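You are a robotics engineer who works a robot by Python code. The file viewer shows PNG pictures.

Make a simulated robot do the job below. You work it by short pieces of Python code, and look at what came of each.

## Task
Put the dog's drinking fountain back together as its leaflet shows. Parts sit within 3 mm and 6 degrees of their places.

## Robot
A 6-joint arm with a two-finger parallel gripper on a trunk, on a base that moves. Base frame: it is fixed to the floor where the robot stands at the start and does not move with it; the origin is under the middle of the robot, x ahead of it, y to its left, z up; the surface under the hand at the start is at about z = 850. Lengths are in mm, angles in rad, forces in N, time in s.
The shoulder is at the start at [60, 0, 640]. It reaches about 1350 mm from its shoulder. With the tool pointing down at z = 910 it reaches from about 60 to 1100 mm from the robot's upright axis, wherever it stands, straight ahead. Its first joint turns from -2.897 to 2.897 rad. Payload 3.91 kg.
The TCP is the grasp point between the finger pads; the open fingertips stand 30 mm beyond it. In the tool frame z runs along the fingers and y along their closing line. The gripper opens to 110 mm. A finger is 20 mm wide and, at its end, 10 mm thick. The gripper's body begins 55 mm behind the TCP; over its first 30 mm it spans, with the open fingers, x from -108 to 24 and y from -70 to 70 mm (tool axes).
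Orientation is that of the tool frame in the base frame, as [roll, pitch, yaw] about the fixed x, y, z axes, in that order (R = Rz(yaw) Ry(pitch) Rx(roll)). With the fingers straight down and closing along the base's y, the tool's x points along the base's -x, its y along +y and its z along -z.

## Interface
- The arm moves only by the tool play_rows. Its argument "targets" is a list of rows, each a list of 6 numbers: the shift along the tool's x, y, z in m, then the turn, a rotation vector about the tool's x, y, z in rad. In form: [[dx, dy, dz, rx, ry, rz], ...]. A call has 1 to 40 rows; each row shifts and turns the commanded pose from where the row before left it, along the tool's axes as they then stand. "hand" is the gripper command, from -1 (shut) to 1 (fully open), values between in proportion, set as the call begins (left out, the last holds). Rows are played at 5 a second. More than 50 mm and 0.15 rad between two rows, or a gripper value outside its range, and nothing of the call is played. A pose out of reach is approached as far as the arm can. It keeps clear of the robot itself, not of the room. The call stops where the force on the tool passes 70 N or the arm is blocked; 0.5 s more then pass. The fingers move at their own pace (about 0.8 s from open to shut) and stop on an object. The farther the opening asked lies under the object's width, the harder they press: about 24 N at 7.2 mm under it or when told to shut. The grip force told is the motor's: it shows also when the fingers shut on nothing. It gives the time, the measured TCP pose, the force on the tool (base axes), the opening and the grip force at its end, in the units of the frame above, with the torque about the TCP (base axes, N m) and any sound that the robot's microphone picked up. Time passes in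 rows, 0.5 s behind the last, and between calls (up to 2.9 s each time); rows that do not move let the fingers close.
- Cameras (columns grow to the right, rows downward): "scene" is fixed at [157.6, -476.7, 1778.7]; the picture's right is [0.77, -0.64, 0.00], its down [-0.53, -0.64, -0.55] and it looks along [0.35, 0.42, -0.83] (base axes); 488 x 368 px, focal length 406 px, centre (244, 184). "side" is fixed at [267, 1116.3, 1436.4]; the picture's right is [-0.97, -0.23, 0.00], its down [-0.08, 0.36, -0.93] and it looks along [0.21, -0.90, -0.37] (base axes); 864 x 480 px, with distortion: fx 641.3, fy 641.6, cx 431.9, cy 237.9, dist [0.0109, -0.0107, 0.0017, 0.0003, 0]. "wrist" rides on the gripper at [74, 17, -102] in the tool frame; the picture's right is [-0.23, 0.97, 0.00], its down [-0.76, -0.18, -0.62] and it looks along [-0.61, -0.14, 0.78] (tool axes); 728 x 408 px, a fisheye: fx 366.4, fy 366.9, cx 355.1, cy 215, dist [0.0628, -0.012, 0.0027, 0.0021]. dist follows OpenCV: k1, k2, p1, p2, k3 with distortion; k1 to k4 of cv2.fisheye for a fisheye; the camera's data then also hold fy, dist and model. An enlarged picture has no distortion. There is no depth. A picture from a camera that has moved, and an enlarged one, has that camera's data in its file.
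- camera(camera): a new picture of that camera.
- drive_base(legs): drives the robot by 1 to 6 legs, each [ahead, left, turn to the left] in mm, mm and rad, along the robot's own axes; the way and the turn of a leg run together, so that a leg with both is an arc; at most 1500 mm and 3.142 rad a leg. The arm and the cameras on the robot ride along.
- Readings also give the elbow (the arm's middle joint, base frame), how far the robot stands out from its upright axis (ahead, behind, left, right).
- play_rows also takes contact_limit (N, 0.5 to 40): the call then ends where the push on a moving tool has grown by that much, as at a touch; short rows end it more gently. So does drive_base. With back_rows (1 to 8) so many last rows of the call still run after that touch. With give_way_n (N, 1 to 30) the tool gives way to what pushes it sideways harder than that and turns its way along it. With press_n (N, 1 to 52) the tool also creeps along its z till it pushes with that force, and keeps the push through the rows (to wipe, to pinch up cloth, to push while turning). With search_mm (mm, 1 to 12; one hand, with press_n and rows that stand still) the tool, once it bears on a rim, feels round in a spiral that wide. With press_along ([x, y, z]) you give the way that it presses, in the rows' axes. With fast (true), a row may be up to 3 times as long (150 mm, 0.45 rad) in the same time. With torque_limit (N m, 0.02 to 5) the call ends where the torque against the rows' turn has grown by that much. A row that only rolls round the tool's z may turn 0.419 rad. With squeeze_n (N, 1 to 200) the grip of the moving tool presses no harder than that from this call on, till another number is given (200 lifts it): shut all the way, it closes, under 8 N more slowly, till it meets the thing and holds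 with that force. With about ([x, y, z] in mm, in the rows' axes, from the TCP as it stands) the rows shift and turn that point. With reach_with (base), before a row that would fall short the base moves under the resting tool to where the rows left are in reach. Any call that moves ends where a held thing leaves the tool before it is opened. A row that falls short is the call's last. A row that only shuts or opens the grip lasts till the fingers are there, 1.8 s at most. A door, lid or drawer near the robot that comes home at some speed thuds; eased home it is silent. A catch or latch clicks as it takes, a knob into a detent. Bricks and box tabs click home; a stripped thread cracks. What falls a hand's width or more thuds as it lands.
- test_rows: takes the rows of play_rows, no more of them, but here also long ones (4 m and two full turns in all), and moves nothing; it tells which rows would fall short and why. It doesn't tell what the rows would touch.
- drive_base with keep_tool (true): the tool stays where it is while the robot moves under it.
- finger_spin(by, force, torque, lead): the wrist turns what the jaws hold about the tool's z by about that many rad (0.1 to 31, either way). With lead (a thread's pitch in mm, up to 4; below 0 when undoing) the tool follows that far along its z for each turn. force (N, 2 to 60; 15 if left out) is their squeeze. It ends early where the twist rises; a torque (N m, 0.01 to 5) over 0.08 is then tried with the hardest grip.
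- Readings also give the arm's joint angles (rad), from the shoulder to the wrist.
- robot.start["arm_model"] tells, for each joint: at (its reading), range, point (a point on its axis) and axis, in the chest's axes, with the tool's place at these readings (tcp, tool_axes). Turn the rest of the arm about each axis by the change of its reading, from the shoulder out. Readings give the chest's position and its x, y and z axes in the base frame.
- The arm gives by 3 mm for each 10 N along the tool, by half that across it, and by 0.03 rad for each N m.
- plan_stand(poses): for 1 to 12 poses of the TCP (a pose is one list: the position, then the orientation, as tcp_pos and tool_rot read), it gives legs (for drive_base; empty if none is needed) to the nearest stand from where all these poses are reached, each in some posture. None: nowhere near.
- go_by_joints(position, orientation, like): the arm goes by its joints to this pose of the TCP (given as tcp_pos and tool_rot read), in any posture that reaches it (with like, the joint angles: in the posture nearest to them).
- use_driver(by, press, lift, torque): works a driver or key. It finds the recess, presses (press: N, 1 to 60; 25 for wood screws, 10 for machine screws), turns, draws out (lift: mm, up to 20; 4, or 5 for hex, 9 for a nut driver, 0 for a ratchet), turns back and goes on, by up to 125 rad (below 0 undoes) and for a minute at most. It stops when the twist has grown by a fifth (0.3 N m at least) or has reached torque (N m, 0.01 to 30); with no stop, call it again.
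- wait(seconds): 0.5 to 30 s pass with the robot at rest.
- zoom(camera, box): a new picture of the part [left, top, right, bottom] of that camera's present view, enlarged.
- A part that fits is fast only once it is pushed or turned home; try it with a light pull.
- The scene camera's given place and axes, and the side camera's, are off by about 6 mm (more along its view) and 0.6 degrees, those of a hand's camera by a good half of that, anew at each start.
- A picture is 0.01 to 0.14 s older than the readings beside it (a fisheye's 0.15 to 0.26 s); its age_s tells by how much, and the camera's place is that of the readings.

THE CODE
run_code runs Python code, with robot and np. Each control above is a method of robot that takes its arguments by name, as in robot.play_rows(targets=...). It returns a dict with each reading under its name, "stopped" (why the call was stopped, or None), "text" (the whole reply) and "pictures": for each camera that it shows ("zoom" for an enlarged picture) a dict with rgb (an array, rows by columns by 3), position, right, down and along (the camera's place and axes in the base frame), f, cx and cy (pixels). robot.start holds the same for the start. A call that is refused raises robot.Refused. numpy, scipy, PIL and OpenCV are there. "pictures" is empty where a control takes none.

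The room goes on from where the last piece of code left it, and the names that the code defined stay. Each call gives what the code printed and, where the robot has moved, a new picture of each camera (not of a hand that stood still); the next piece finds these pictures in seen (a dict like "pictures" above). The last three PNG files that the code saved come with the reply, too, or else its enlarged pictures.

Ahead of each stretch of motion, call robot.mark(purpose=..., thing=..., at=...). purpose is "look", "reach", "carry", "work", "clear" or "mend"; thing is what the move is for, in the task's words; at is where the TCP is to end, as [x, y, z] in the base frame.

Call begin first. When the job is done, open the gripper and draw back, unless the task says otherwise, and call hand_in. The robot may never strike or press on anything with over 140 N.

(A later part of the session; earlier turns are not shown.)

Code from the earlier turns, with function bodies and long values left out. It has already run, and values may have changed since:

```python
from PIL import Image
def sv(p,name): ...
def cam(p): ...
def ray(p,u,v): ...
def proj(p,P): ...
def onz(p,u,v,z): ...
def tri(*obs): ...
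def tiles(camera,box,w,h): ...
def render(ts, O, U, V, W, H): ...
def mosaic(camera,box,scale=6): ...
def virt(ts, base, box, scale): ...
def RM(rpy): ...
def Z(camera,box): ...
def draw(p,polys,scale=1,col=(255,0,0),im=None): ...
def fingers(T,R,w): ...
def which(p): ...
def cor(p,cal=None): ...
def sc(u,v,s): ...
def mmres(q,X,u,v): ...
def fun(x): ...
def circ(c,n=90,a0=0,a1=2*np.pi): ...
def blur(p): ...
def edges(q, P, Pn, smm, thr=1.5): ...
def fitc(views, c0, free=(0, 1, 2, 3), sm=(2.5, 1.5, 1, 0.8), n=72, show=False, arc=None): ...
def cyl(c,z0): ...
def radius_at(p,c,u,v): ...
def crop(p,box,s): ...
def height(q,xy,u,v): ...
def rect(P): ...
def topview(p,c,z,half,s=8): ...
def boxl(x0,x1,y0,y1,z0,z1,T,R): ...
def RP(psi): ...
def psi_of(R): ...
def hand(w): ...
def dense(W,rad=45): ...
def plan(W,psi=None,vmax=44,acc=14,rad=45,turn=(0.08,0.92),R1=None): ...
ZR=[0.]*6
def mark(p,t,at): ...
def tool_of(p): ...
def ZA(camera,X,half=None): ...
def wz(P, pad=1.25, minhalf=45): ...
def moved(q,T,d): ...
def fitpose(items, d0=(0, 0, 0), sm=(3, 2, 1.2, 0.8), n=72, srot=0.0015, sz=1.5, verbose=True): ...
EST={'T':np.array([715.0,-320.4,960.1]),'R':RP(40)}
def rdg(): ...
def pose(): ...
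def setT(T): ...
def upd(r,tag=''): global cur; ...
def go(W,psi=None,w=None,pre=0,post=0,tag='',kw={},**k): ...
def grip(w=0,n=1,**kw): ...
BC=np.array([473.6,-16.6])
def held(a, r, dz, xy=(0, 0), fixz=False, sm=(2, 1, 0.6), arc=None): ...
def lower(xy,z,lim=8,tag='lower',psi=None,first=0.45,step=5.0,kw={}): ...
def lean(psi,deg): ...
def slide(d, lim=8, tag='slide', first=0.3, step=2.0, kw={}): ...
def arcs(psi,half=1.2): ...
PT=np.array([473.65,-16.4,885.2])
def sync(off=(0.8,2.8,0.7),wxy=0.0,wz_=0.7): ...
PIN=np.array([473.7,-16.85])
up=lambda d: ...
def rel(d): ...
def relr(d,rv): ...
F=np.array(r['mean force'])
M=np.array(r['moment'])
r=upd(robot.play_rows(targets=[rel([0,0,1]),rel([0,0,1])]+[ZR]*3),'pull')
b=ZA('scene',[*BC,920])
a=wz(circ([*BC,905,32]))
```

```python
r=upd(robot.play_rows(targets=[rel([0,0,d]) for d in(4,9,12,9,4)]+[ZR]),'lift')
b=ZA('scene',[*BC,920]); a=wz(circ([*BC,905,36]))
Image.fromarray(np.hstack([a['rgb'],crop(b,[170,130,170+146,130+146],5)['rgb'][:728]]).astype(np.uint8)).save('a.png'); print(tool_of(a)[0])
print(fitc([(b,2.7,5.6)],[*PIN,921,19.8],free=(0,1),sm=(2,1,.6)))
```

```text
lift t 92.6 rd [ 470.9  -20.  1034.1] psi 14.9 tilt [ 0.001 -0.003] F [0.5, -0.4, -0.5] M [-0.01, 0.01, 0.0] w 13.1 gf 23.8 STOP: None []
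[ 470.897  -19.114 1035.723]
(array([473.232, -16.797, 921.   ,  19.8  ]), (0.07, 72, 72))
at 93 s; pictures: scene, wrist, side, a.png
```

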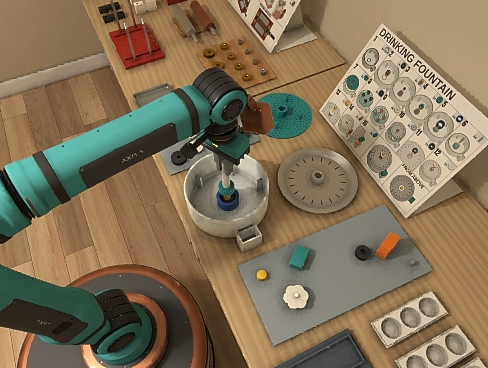

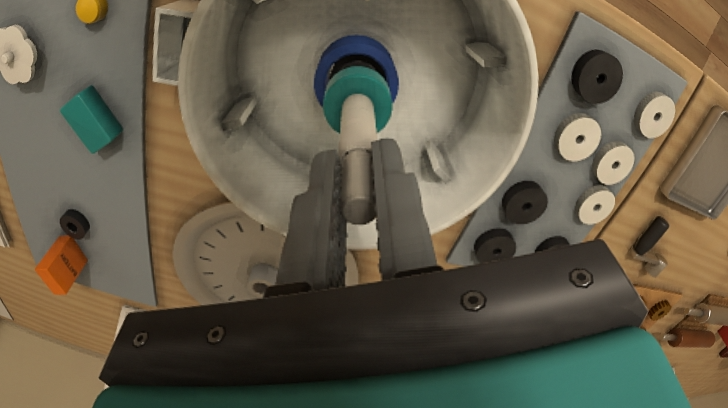

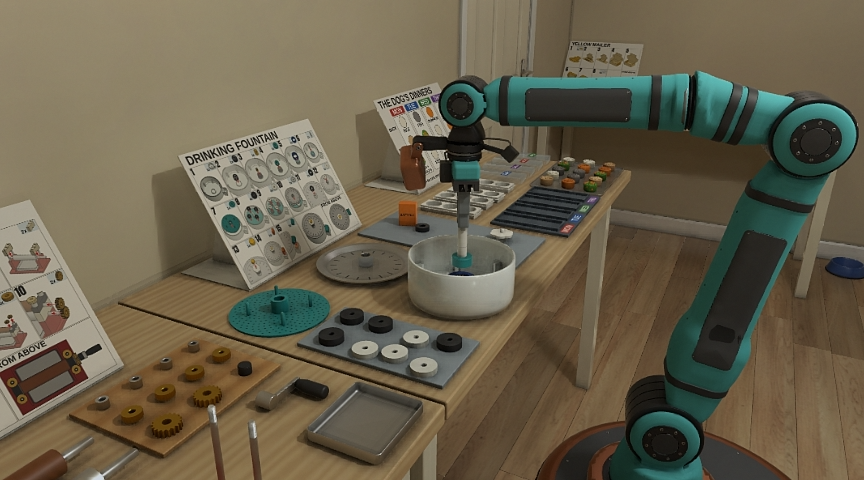

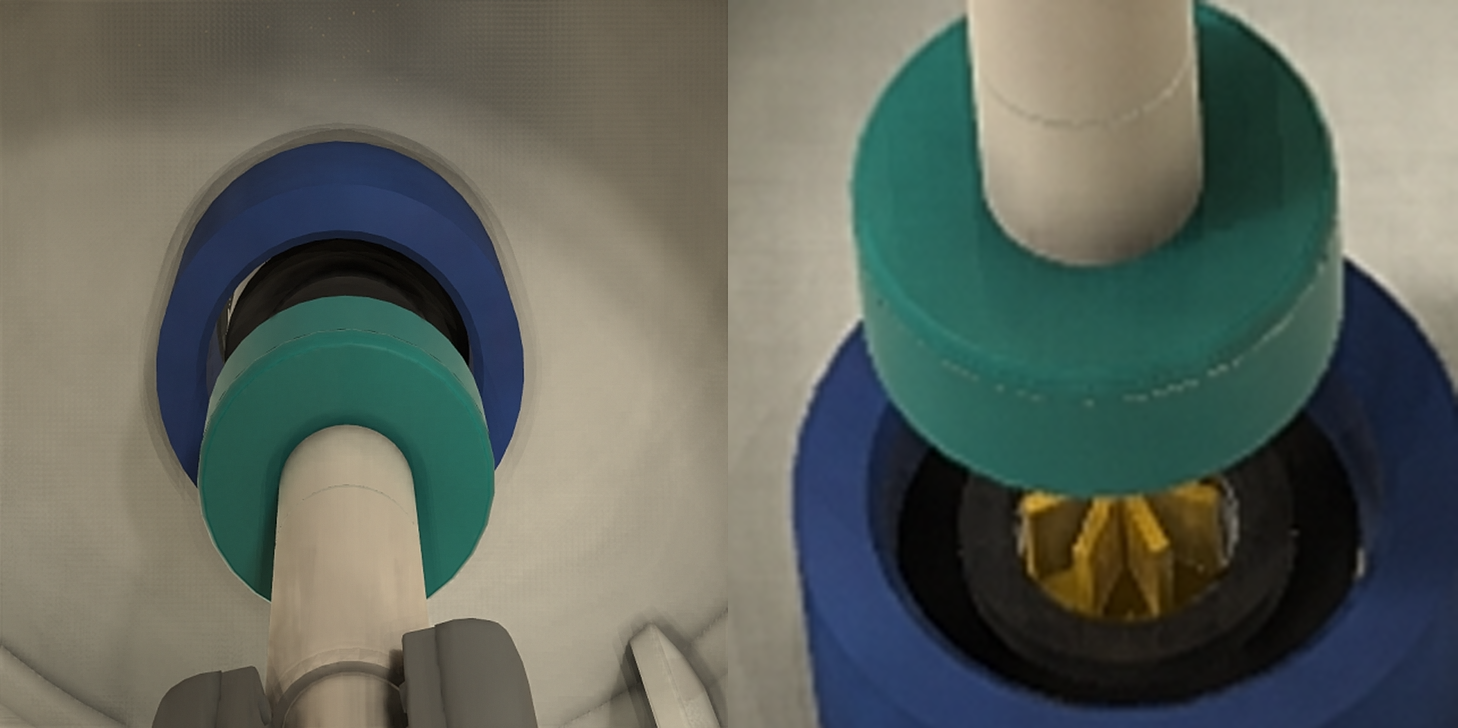

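```python
r=upd(robot.play_rows(targets=[rel([.1,0,-5])]*4+[rel([0,0,-4])]*3+[rel([0,0,-2.2])]*6+[ZR]*3,contact_limit=28),'push')
F=np.array(r['mean force']); M=np.array(r['moment']); print('base moment',M+np.cross([0,0,.113],F))
b=ZA('scene',[*BC,920]); a=wz(circ([*BC,905,32]))
Image.fromarray(np.hstack([a['rgb'],crop(b,[170,130,170+146,130+146],5)['rgb'][:728]]).astype(np.uint8)).save('a.png'); print(tool_of(a)[0])
```

```text
push t 95.9 rd [473.2 -18.9 993.6] psi 15.0 tilt [-0.003  0.003] F [-1.5, 1.9, 10.2] M [0.09, 0.06, 0.02] w 13.1 gf 23.7 STOP: None ['mean force: [-1.3, 0.92, 10.33]']
base moment [-0.014 -0.087  0.02 ]
[470.64  -19.163 993.733]
at 96 s; pictures: scene, wrist, side, a.png
```

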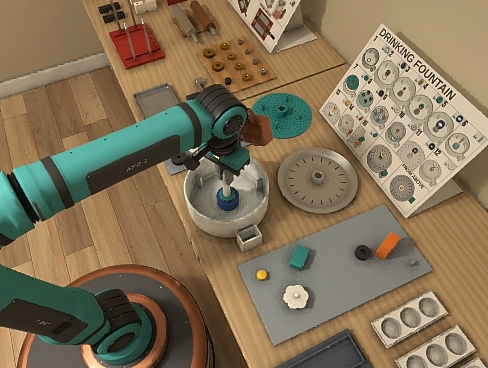

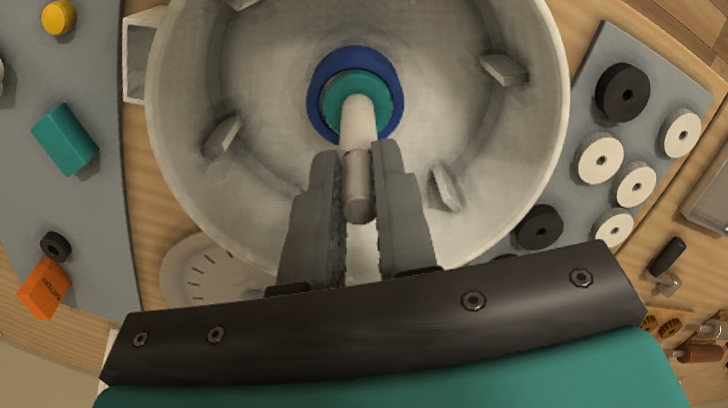

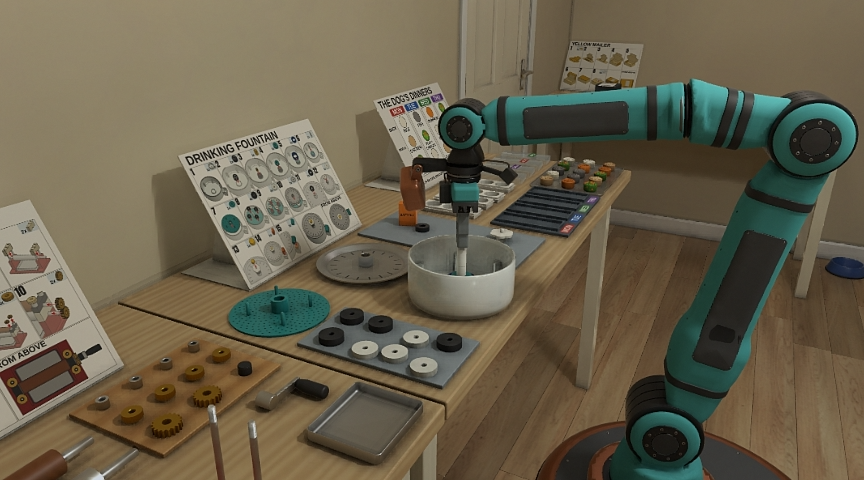

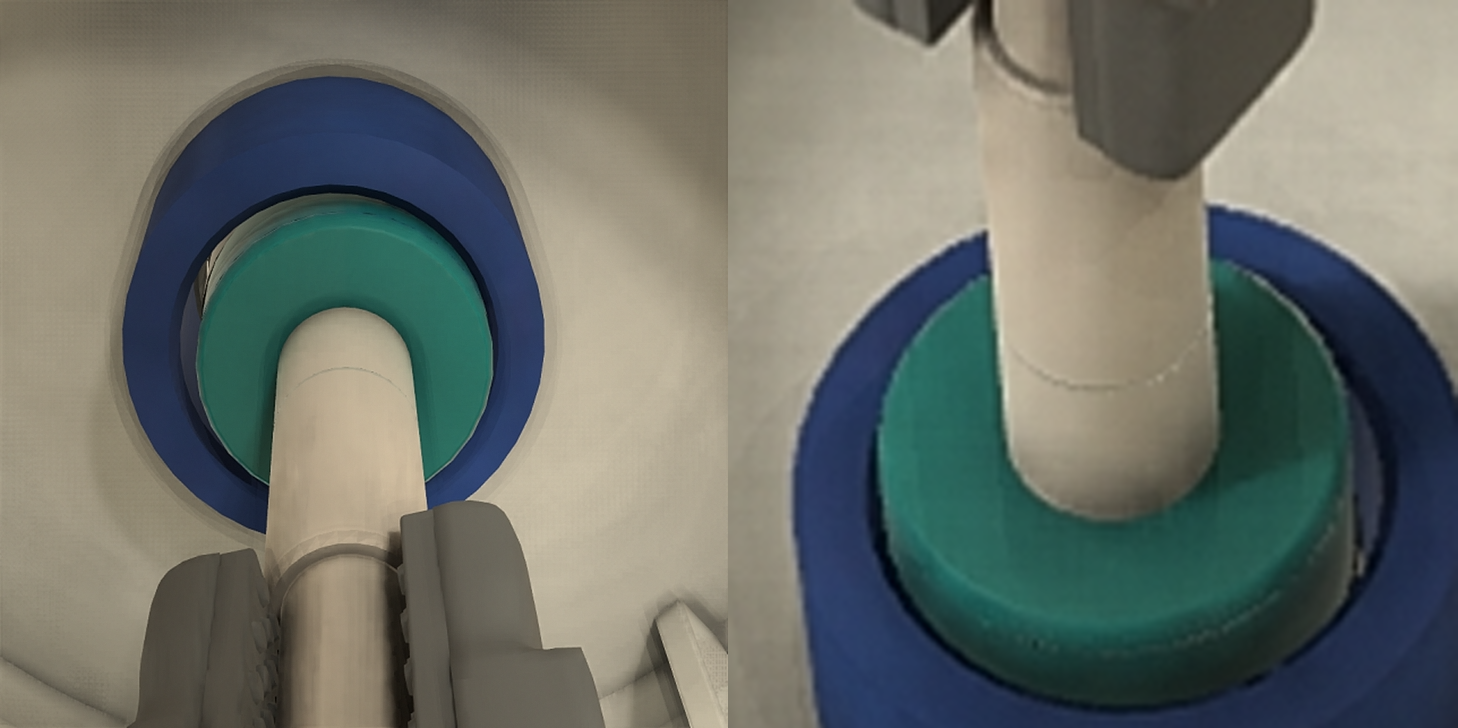

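```python
r=upd(robot.play_rows(targets=[rel([-.1,0,-2])]*2+[ZR]*3),'push')
F=np.array(r['mean force']); M=np.array(r['moment']); print('base moment',M+np.cross([0,0,.113],F))
```

```text
push t 97.0 rd [472.7 -18.7 993.6] psi 15.0 tilt [0.006 0.   ] F [0.0, 0.5, 20.6] M [-0.02, -0.02, 0.01] w 13.1 gf 24.4 STOP: None ['mean force: [0.28, 0.12, 20.59]']
base moment [-0.034  0.012  0.01 ]
at 97 s; pictures: scene, wrist, side
```

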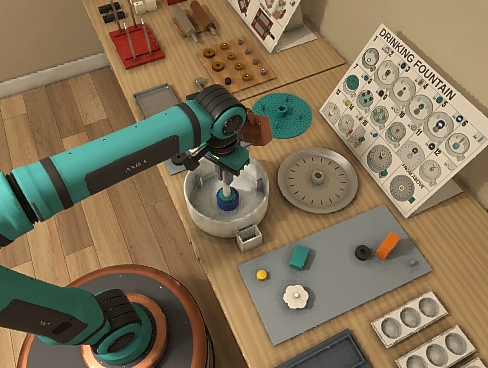

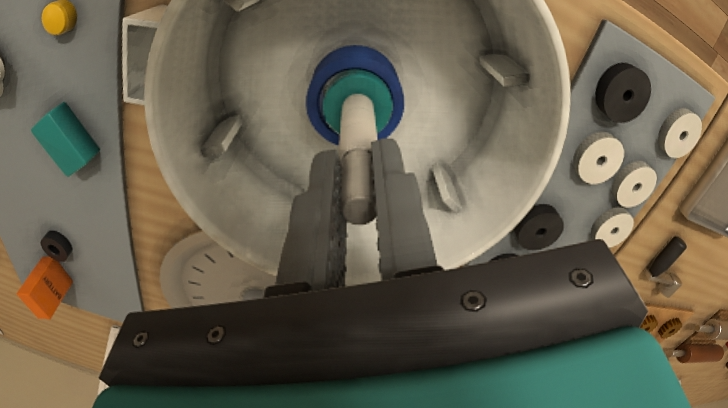

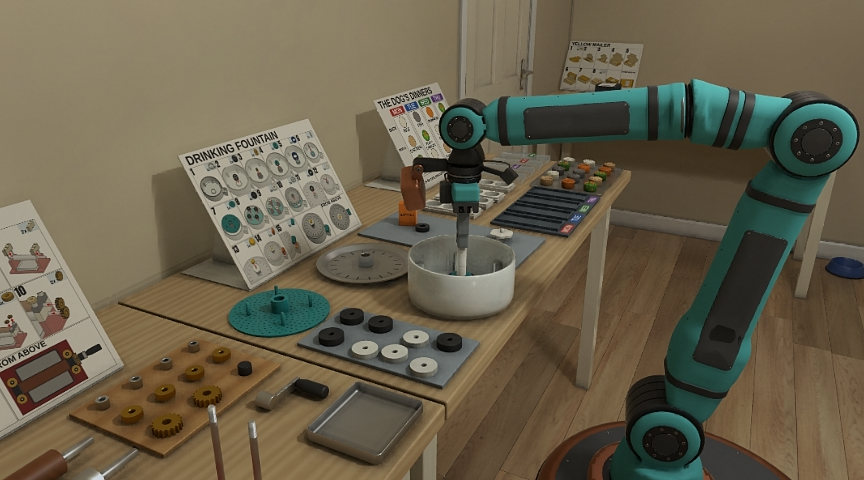

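```python
r=upd(robot.play_rows(targets=[rel([0.05,0,3])]*2+[rel([0.1,0,2.3])]),'ease')
EST['T']=np.array([473.1,-16.4,993.6])
u=np.array([np.cos(np.radians(15)),np.sin(np.radians(15)),0])
R1=lean(15,-9); print(R1)
tip=np.r_[PIN,0]+22.9*u+[0,0,899.3]; Tp=tip-R1@[0,0,30]; print(Tp)
mark('mend','pump cover (step 4)',Tp)
go([EST['T']+30*u],R1=R1,w=28,pre=2,acc=8)
b=ZA('scene',[*BC,940]); c=ZA('side',[*BC,960])
print(fitc([b,c],[*PIN,994.5,6.4],free=(0,1,2),sm=(2,1,.6)))
sv(b,'a.png'); sv(c,'c.png')
```

```text
ease t 97.9 rd [473.2 -18.8 993.7] psi 15.0 tilt [ 0.001 -0.   ] F [0.8, 0.4, 2.5] M [0.03, -0.05, -0.02] w 13.1 gf 24.1 STOP: None []
[[-0.954 -0.259 -0.151]
 [-0.256  0.966 -0.04 ]
 [ 0.156  0.    -0.988]]
[500.353  -9.708 928.931]
 t 100.0 rd [501.5 -11.3 993.3] psi 14.9 tilt [-0.15  -0.041] F [0.2, -0.2, -0.5] M [0.01, -0.03, 0.04] w 28.1 gf 0.0 STOP: None []
   est [502.08  -8.64 993.6 ] est-rd [0.58 2.66 0.3 ]
(array([472.336, -16.411, 994.633,   6.4  ]), (0.16, 110, 144))
at 100 s; pictures: scene, wrist, side, a.png, c.png
```

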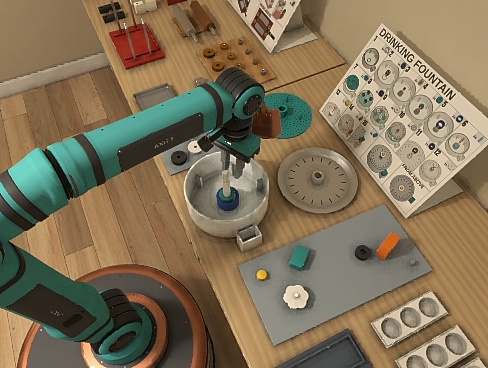

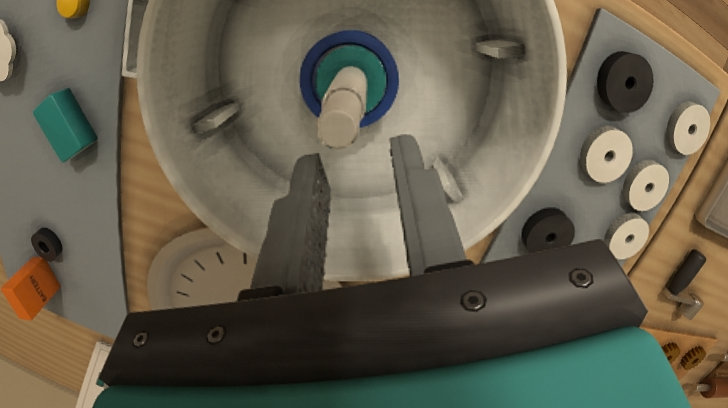

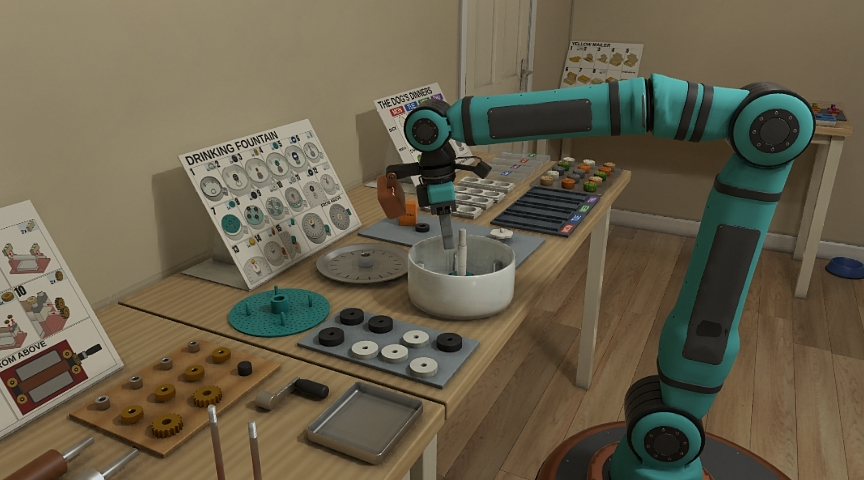

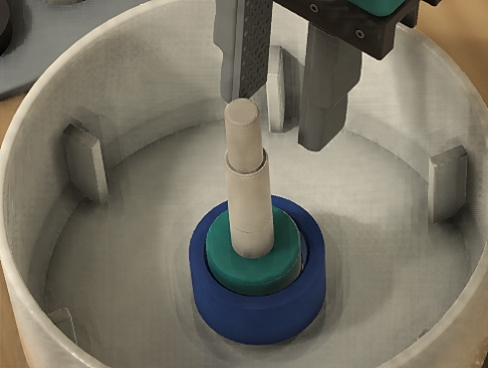

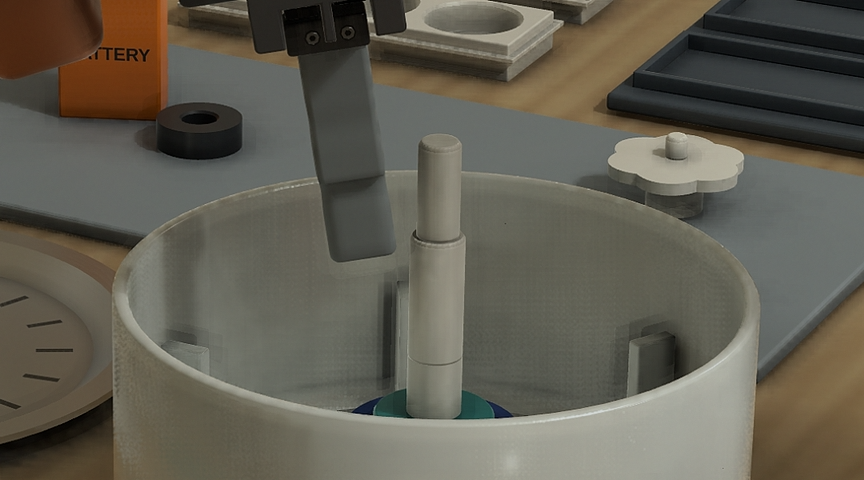

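```python
go([Tp+[0,0,6]],w=3,acc=10)
slide([0,0,-14],lim=15,step=2.0)
b=ZA('scene',[*BC,920]); c=ZA('side',[*BC,960])
sv(crop(b,[170,130,170+146,130+146],5),'a.png'); sv(c,'c.png')
```

```text
t 101.5 rd [498.7 -11.3 935.4] psi 14.9 tilt [-0.152 -0.039] F [-0.7, 0.2, -0.2] M [0.01, 0.02, -0.01] w 2.0 gf 0.1 STOP: None []
   est [500.35  -9.71 934.93] est-rd [ 1.65  1.59 -0.47]
slide t 103.6 rd [500.7 -12.6 929.3] psi 14.9 tilt [-0.152 -0.039] F [1.7, -0.2, 2.1] M [0.01, -0.03, -0.01] w 2.0 gf 0.1 STOP: stopped in row 7: the force on the tool changed by as much as was asked; the commanded pose now lies on the row's line, as far along as the tool got ['heard: snap', "stopped in row 7: the force on the tool changed by as much as was asked; the commanded pose now lies on the row's line, as far along as the tool got"]
   est [500.35  -9.71 928.83]
at 104 s; pictures: scene, wrist, side, a.png, c.png
```

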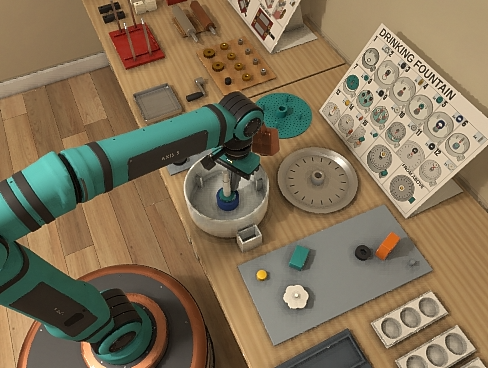

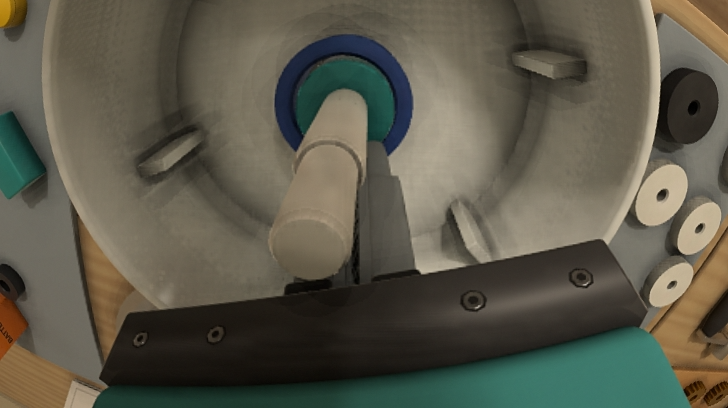

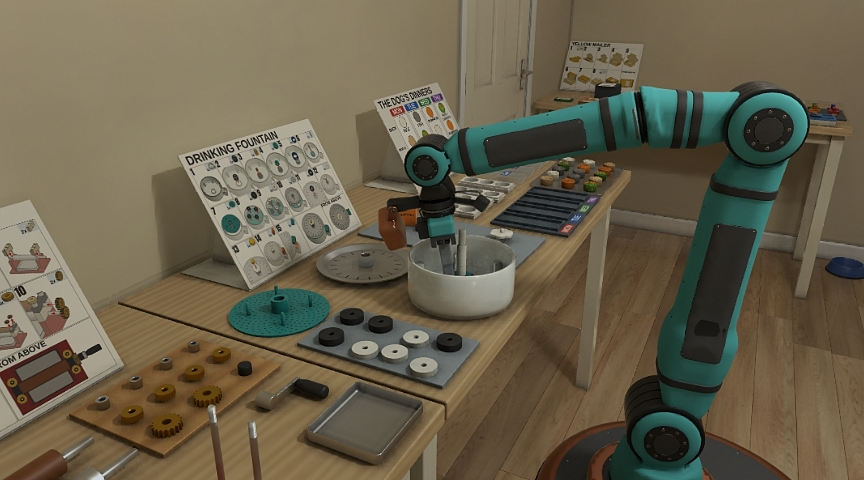

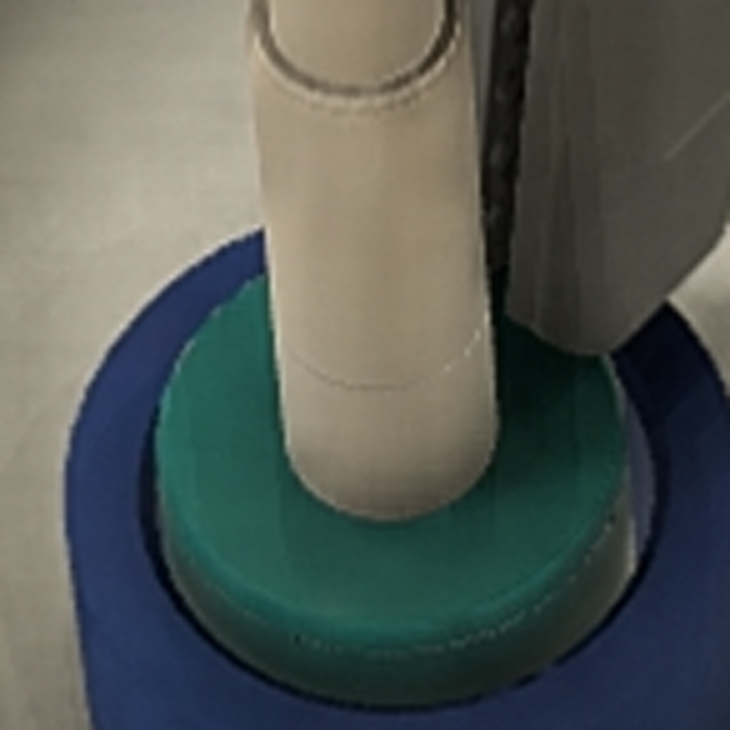

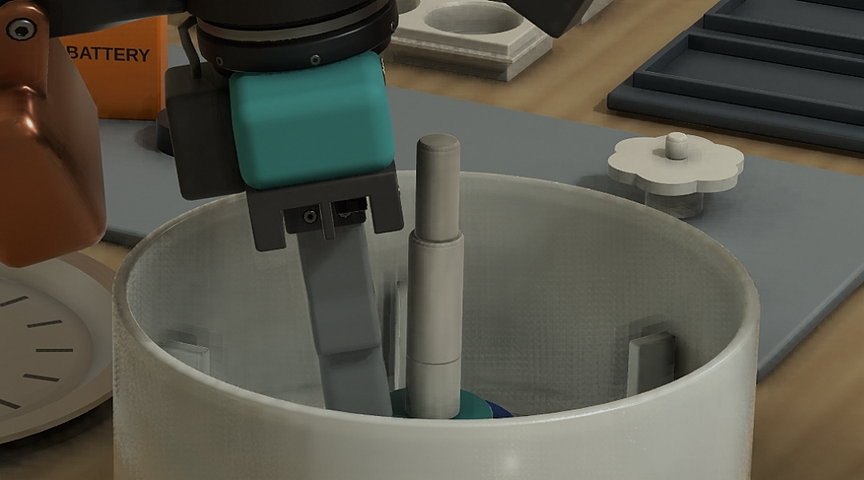

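```python
import os,glob,json
fs=sorted(glob.glob('*.png')); print(len(fs),fs[:5],fs[-8:])
def load(f):
    im=Image.open(f); return im
for f in fs:
    im=Image.open(f)
    if im.size==(728,728) and im.info: 
        print(f,str(im.info)[:170])
```

```text
3 ['a.png', 'b.png', 'c.png'] ['a.png', 'b.png', 'c.png']
at 104 s; pictures: none, as the robot has not moved
```

```python
hub=np.array([795.2,124.5])
EST['T']=np.array([500.6,-9.7,929.5])
mark('clear','pump cover (step 4)',[512,-6,1000])
go([[503,-9,960],[514,-5,1000]],psi=15,turn=(0.3,1.0)); sync()
mark('reach','strainer (step 7)',[*hub,898])
go([[560,15,1010],[*hub,990],[*hub,898]],w=50,rad=70)
grip(0)
a=wz(circ([*hub,878,22])); print(held(a,15.9,17.7),held(a,9.7,18.5)); T,R=tool_of(a)
b=ZA('scene',[*BC,940]); c=ZA('side',[*BC,960])
TT,e=fitc([b,c],[*PIN,994.5,6.4],free=(0,1,2),sm=(2,1,.6)); print(TT,e)
print('step',fitc([(b,2.6,5.6),(c,0.2,3.3)],[*PIN,961,8.9],free=(0,1,2),sm=(1.5,1,.6)))
print('foot',fitc([(b,2.6,5.6)],[*PIN,899.7,8.8],free=(0,1),sm=(1.5,1,.6)))
Image.fromarray(draw(cor(b),[circ(TT),circ([*PIN,961,8.9]),circ([*BC,903,85]),circ([*BC,903,99])],2.5)).save('b.png')
Image.fromarray(draw(cor(c),[circ(TT),circ([*PIN,961,8.9]),circ([*BC,903,85]),circ([*BC,903,99])],1.5)).save('c.png'); sv(a,'a.png')
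```

```text
t 105.2 rd [ 513.    -6.8 1000.1] psi 15.0 tilt [ 0. -0.] F [0.4, 0.2, 0.7] M [0.01, 0.03, -0.02] w 2.0 gf 0.0 STOP: None []
   est [ 514.   -5. 1000.] est-rd [ 1.   1.8 -0.1]
   sync diff [-0.26  0.85  1.03]
 t 108.0 rd [794.3 119.8 895.4] psi 15.0 tilt [-0.002 -0.001] F [-0.2, -0.5, -0.5] M [0.01, 0.01, -0.01] w 50.2 gf 0.1 STOP: None []
   est [795.2 124.5 898. ] est-rd [0.9 4.7 2.6]
grip t 108.8 rd [793.9 120.  895.2] psi 15.0 tilt [-0.002 -0.001] F [0.0, -1.4, 1.2] M [-0.05, -0.19, -0.02] w 31.1 gf 23.9 STOP: None ['mean force: [-0.1, 0.04, 0.65]']
(array([-2.266, -0.098, 16.994]), (0.03, 66, 71)) (array([-0.971,  0.126, 16.09 ]), (0.1, 64, 72))
[473.68  -16.894 994.73    6.4  ] (0.19, 110, 143)
step (array([473.768, -16.251, 962.991,   8.9  ]), (0.13, 110, 139))
foot (array([473.709, -16.904, 899.7  ,   8.8  ]), (0.05, 72, 72))
at 109 s; pictures: scene, wrist, side, b.png, c.png, a.png
```

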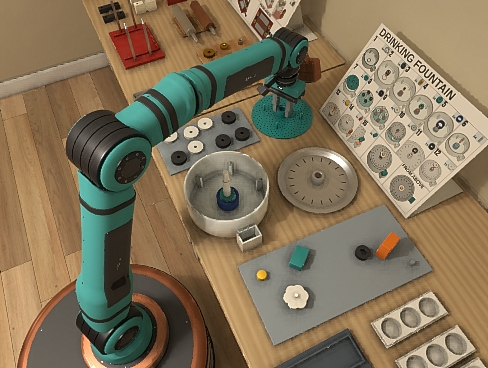

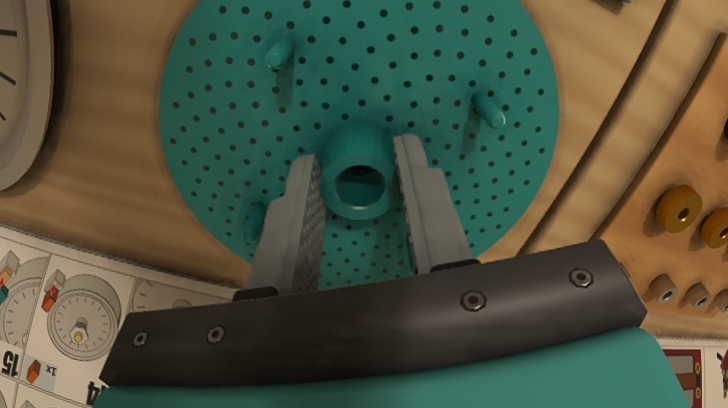

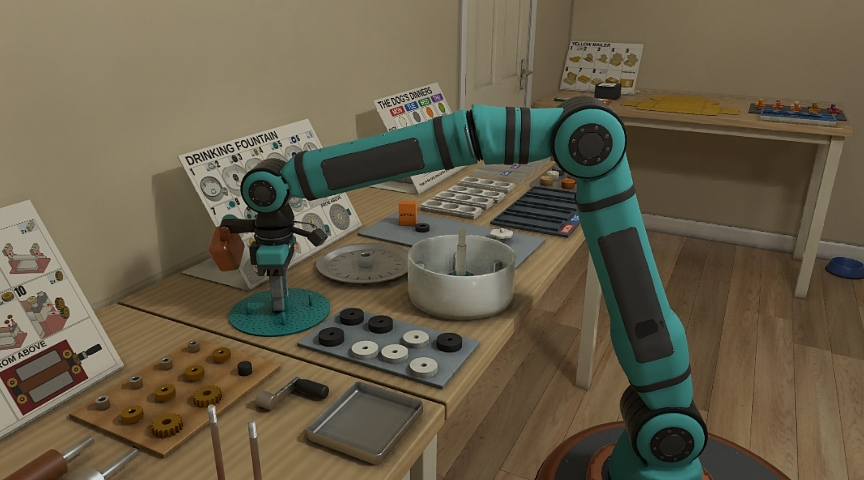

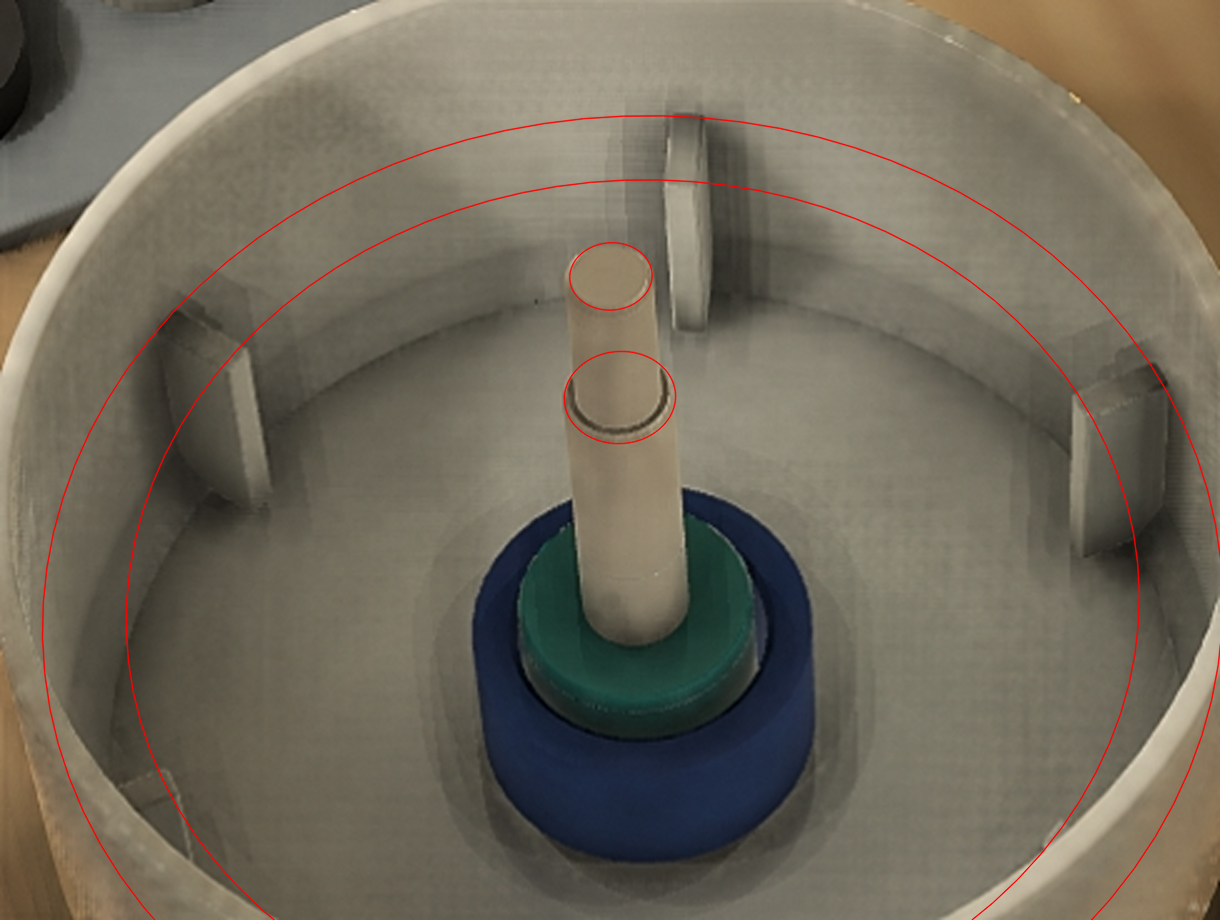

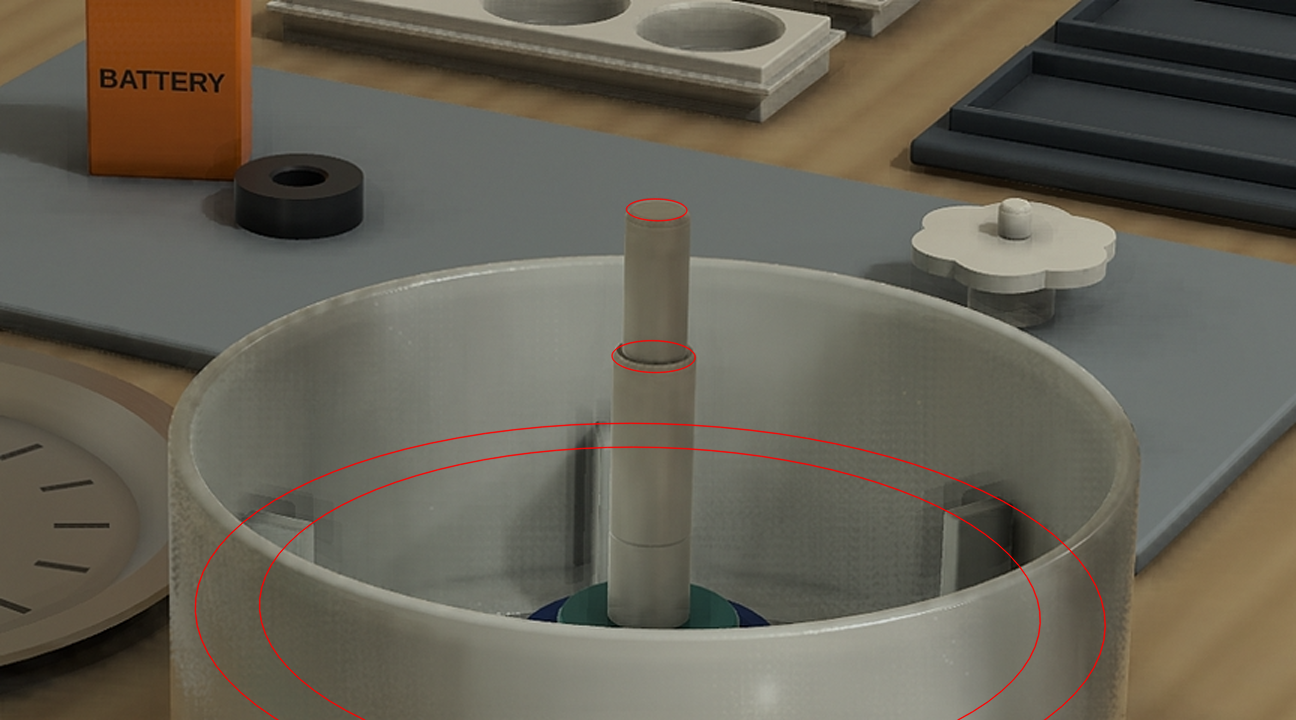

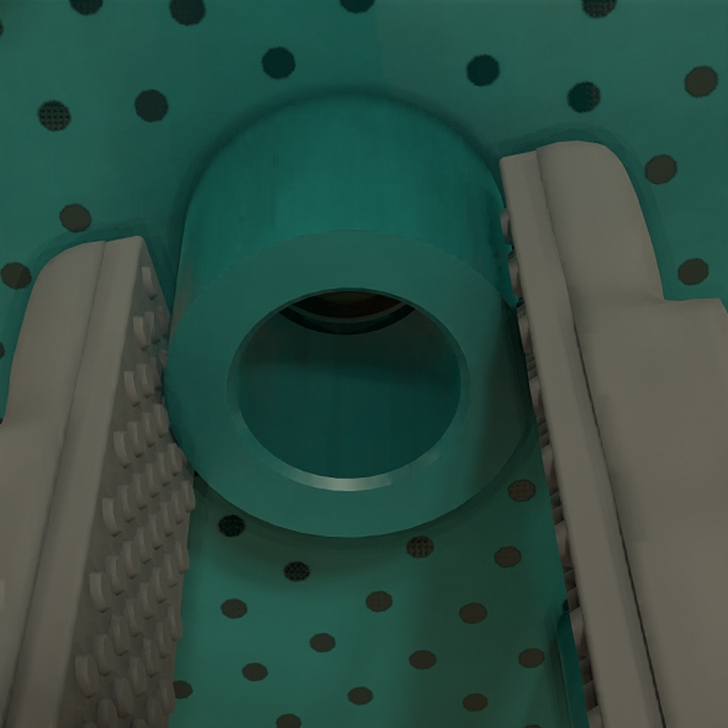

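```python
TB=np.array([473.7,-16.85])
off=(RP(15)@[-2.2,-0.1,0])[:2]
setT([*(hub-off),897.0])
aim=TB-off
mark('carry','strainer (step 7)',[*aim,949.5])
go([[*(hub-off+[-12,0]),1075],[*aim,1075],[*aim,1048]],rad=75,post=1)
def hubfit(z,r=15.9,rp=93.5,dzp=26):
    b=ZA('scene',[*TB,z]); c=ZA('side',[*TB,z])
    h,e=fitc([b,c],[*TB,z,r],free=(0,1,2),sm=(2.5,1.5,1,.6)); print('hub',h,e)
    p,e=fitc([b,c],[*h[:2],h[2]-dzp,rp],free=(0,1,2),sm=(2,1,.6),n=160); print('plate',p,e)
    Image.fromarray(draw(cor(b),[circ(h),circ(p,200)],2.5)).save('b.png'); Image.fromarray(draw(cor(c),[circ(h),circ(p,200),np.array([[*TB,900],[*TB,1060]])],1.5)).save('c.png')
    return h,p
h,p=hubfit(1031)
a=wz(circ([*TB,1028,24])); print(held(a,15.9,17,xy=(-2.2,0))); sv(a,'a.png')
```

```text
t 112.3 rd [ 472.1  -21.1 1047.1] psi 15.0 tilt [-0.004  0.001] F [0.5, 1.1, -0.7] M [0.03, -0.01, -0.01] w 31.1 gf 23.6 STOP: None []
   est [ 471.55  -17.32 1048.  ] est-rd [-0.55  3.78  0.9 ]
hub [ 474.994  -17.972 1031.443   15.9  ] (0.1, 74, 104)
plate [ 475.004  -18.305 1005.439   93.5  ] (0.12, 219, 243)
(array([-2.345, -0.135, 17.068]), (0.03, 65, 71))
at 112 s; pictures: scene, wrist, side, b.png, c.png, a.png
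```

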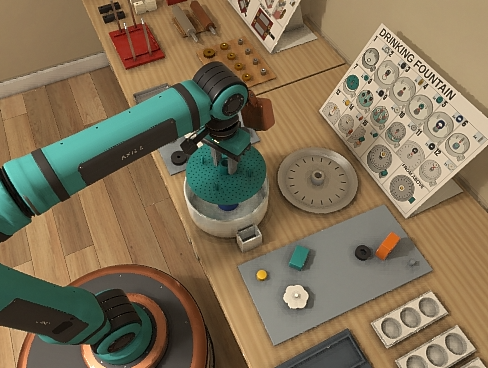

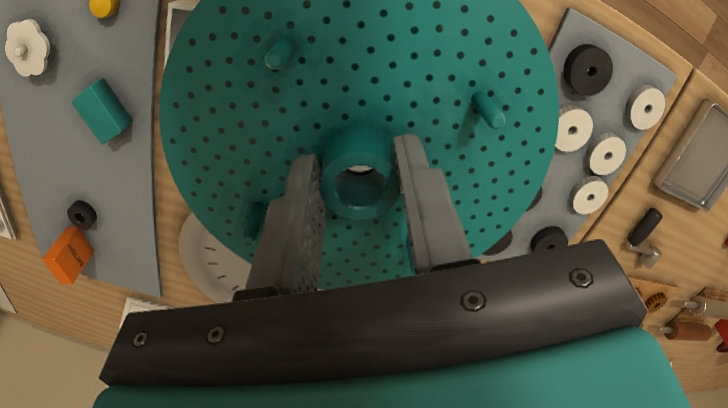

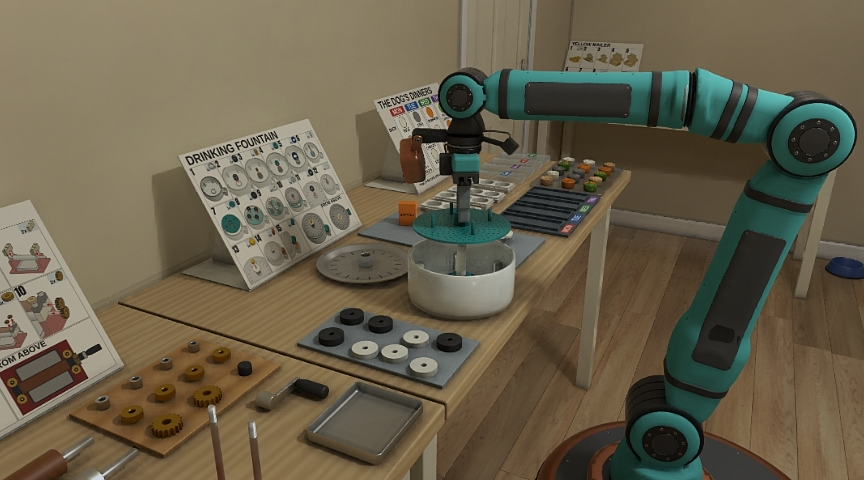

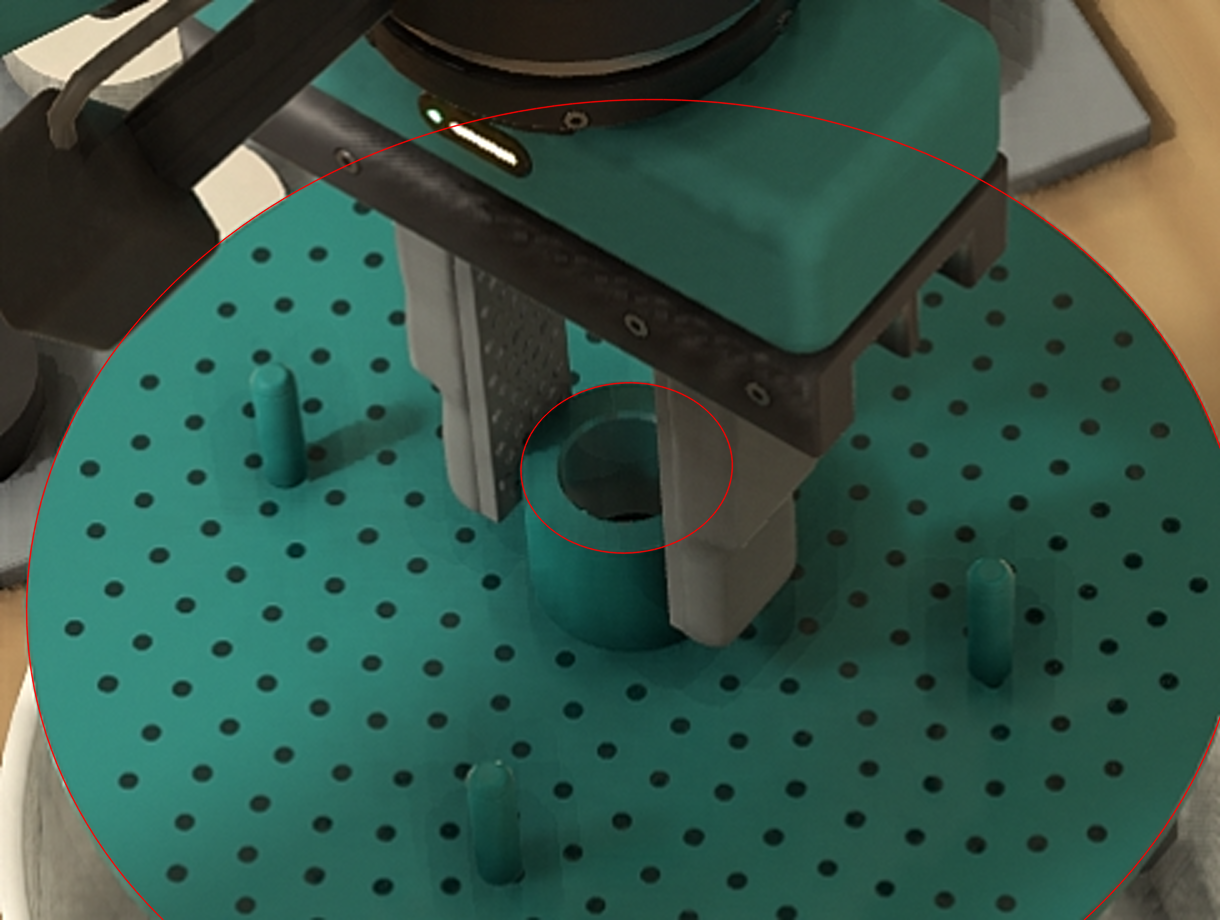

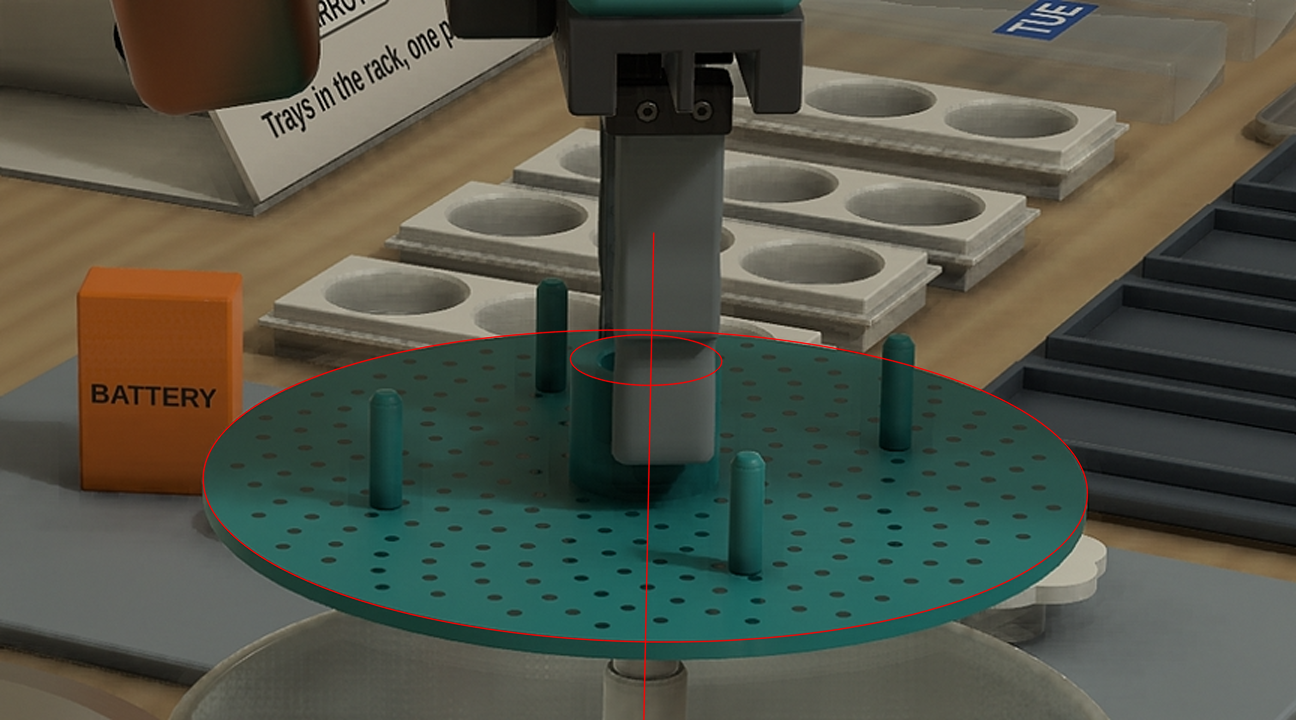

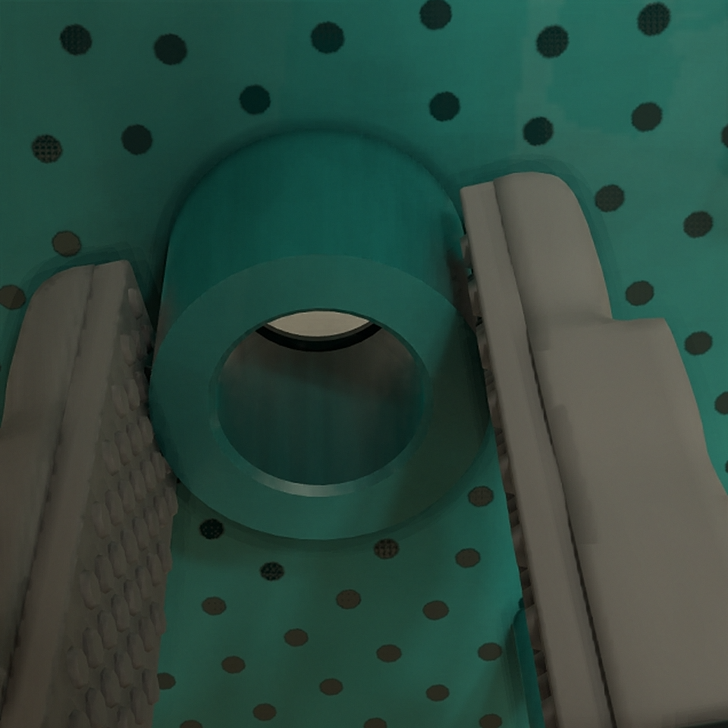

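```python
slide([-1.2,0.4,-34],lim=2.5,first=0.2,step=4.3)
h,p=hubfit(997.4)
a=wz(circ([*TB,996,24])); print(held(a,15.9,17,xy=(-2.2,0))); T,R=tool_of(a)
print('tube top in tool',held(a,6.0,19.8,xy=(-2.2,0),fixz=True)); sv(a,'a.png')
```

```text
slide t 114.4 rd [ 470.7  -19.5 1013.8] psi 15.0 tilt [-0.004  0.001] F [0.9, -0.2, -0.6] M [0.02, -0.03, 0.0] w 31.1 gf 24.4 STOP: None []
   est [ 470.35  -16.92 1014.  ]
hub [473.665 -16.324 998.841  15.9  ] (0.12, 86, 115)
plate [473.8   -16.663 972.825  93.5  ] (0.14, 223, 240)
(array([-2.306, -0.141, 17.055]), (0.03, 65, 71))
tube top in tool (array([-0.196,  0.852, 19.803]), (0.13, 65, 72))
at 114 s; pictures: scene, wrist, side, b.png, c.png, a.png
```

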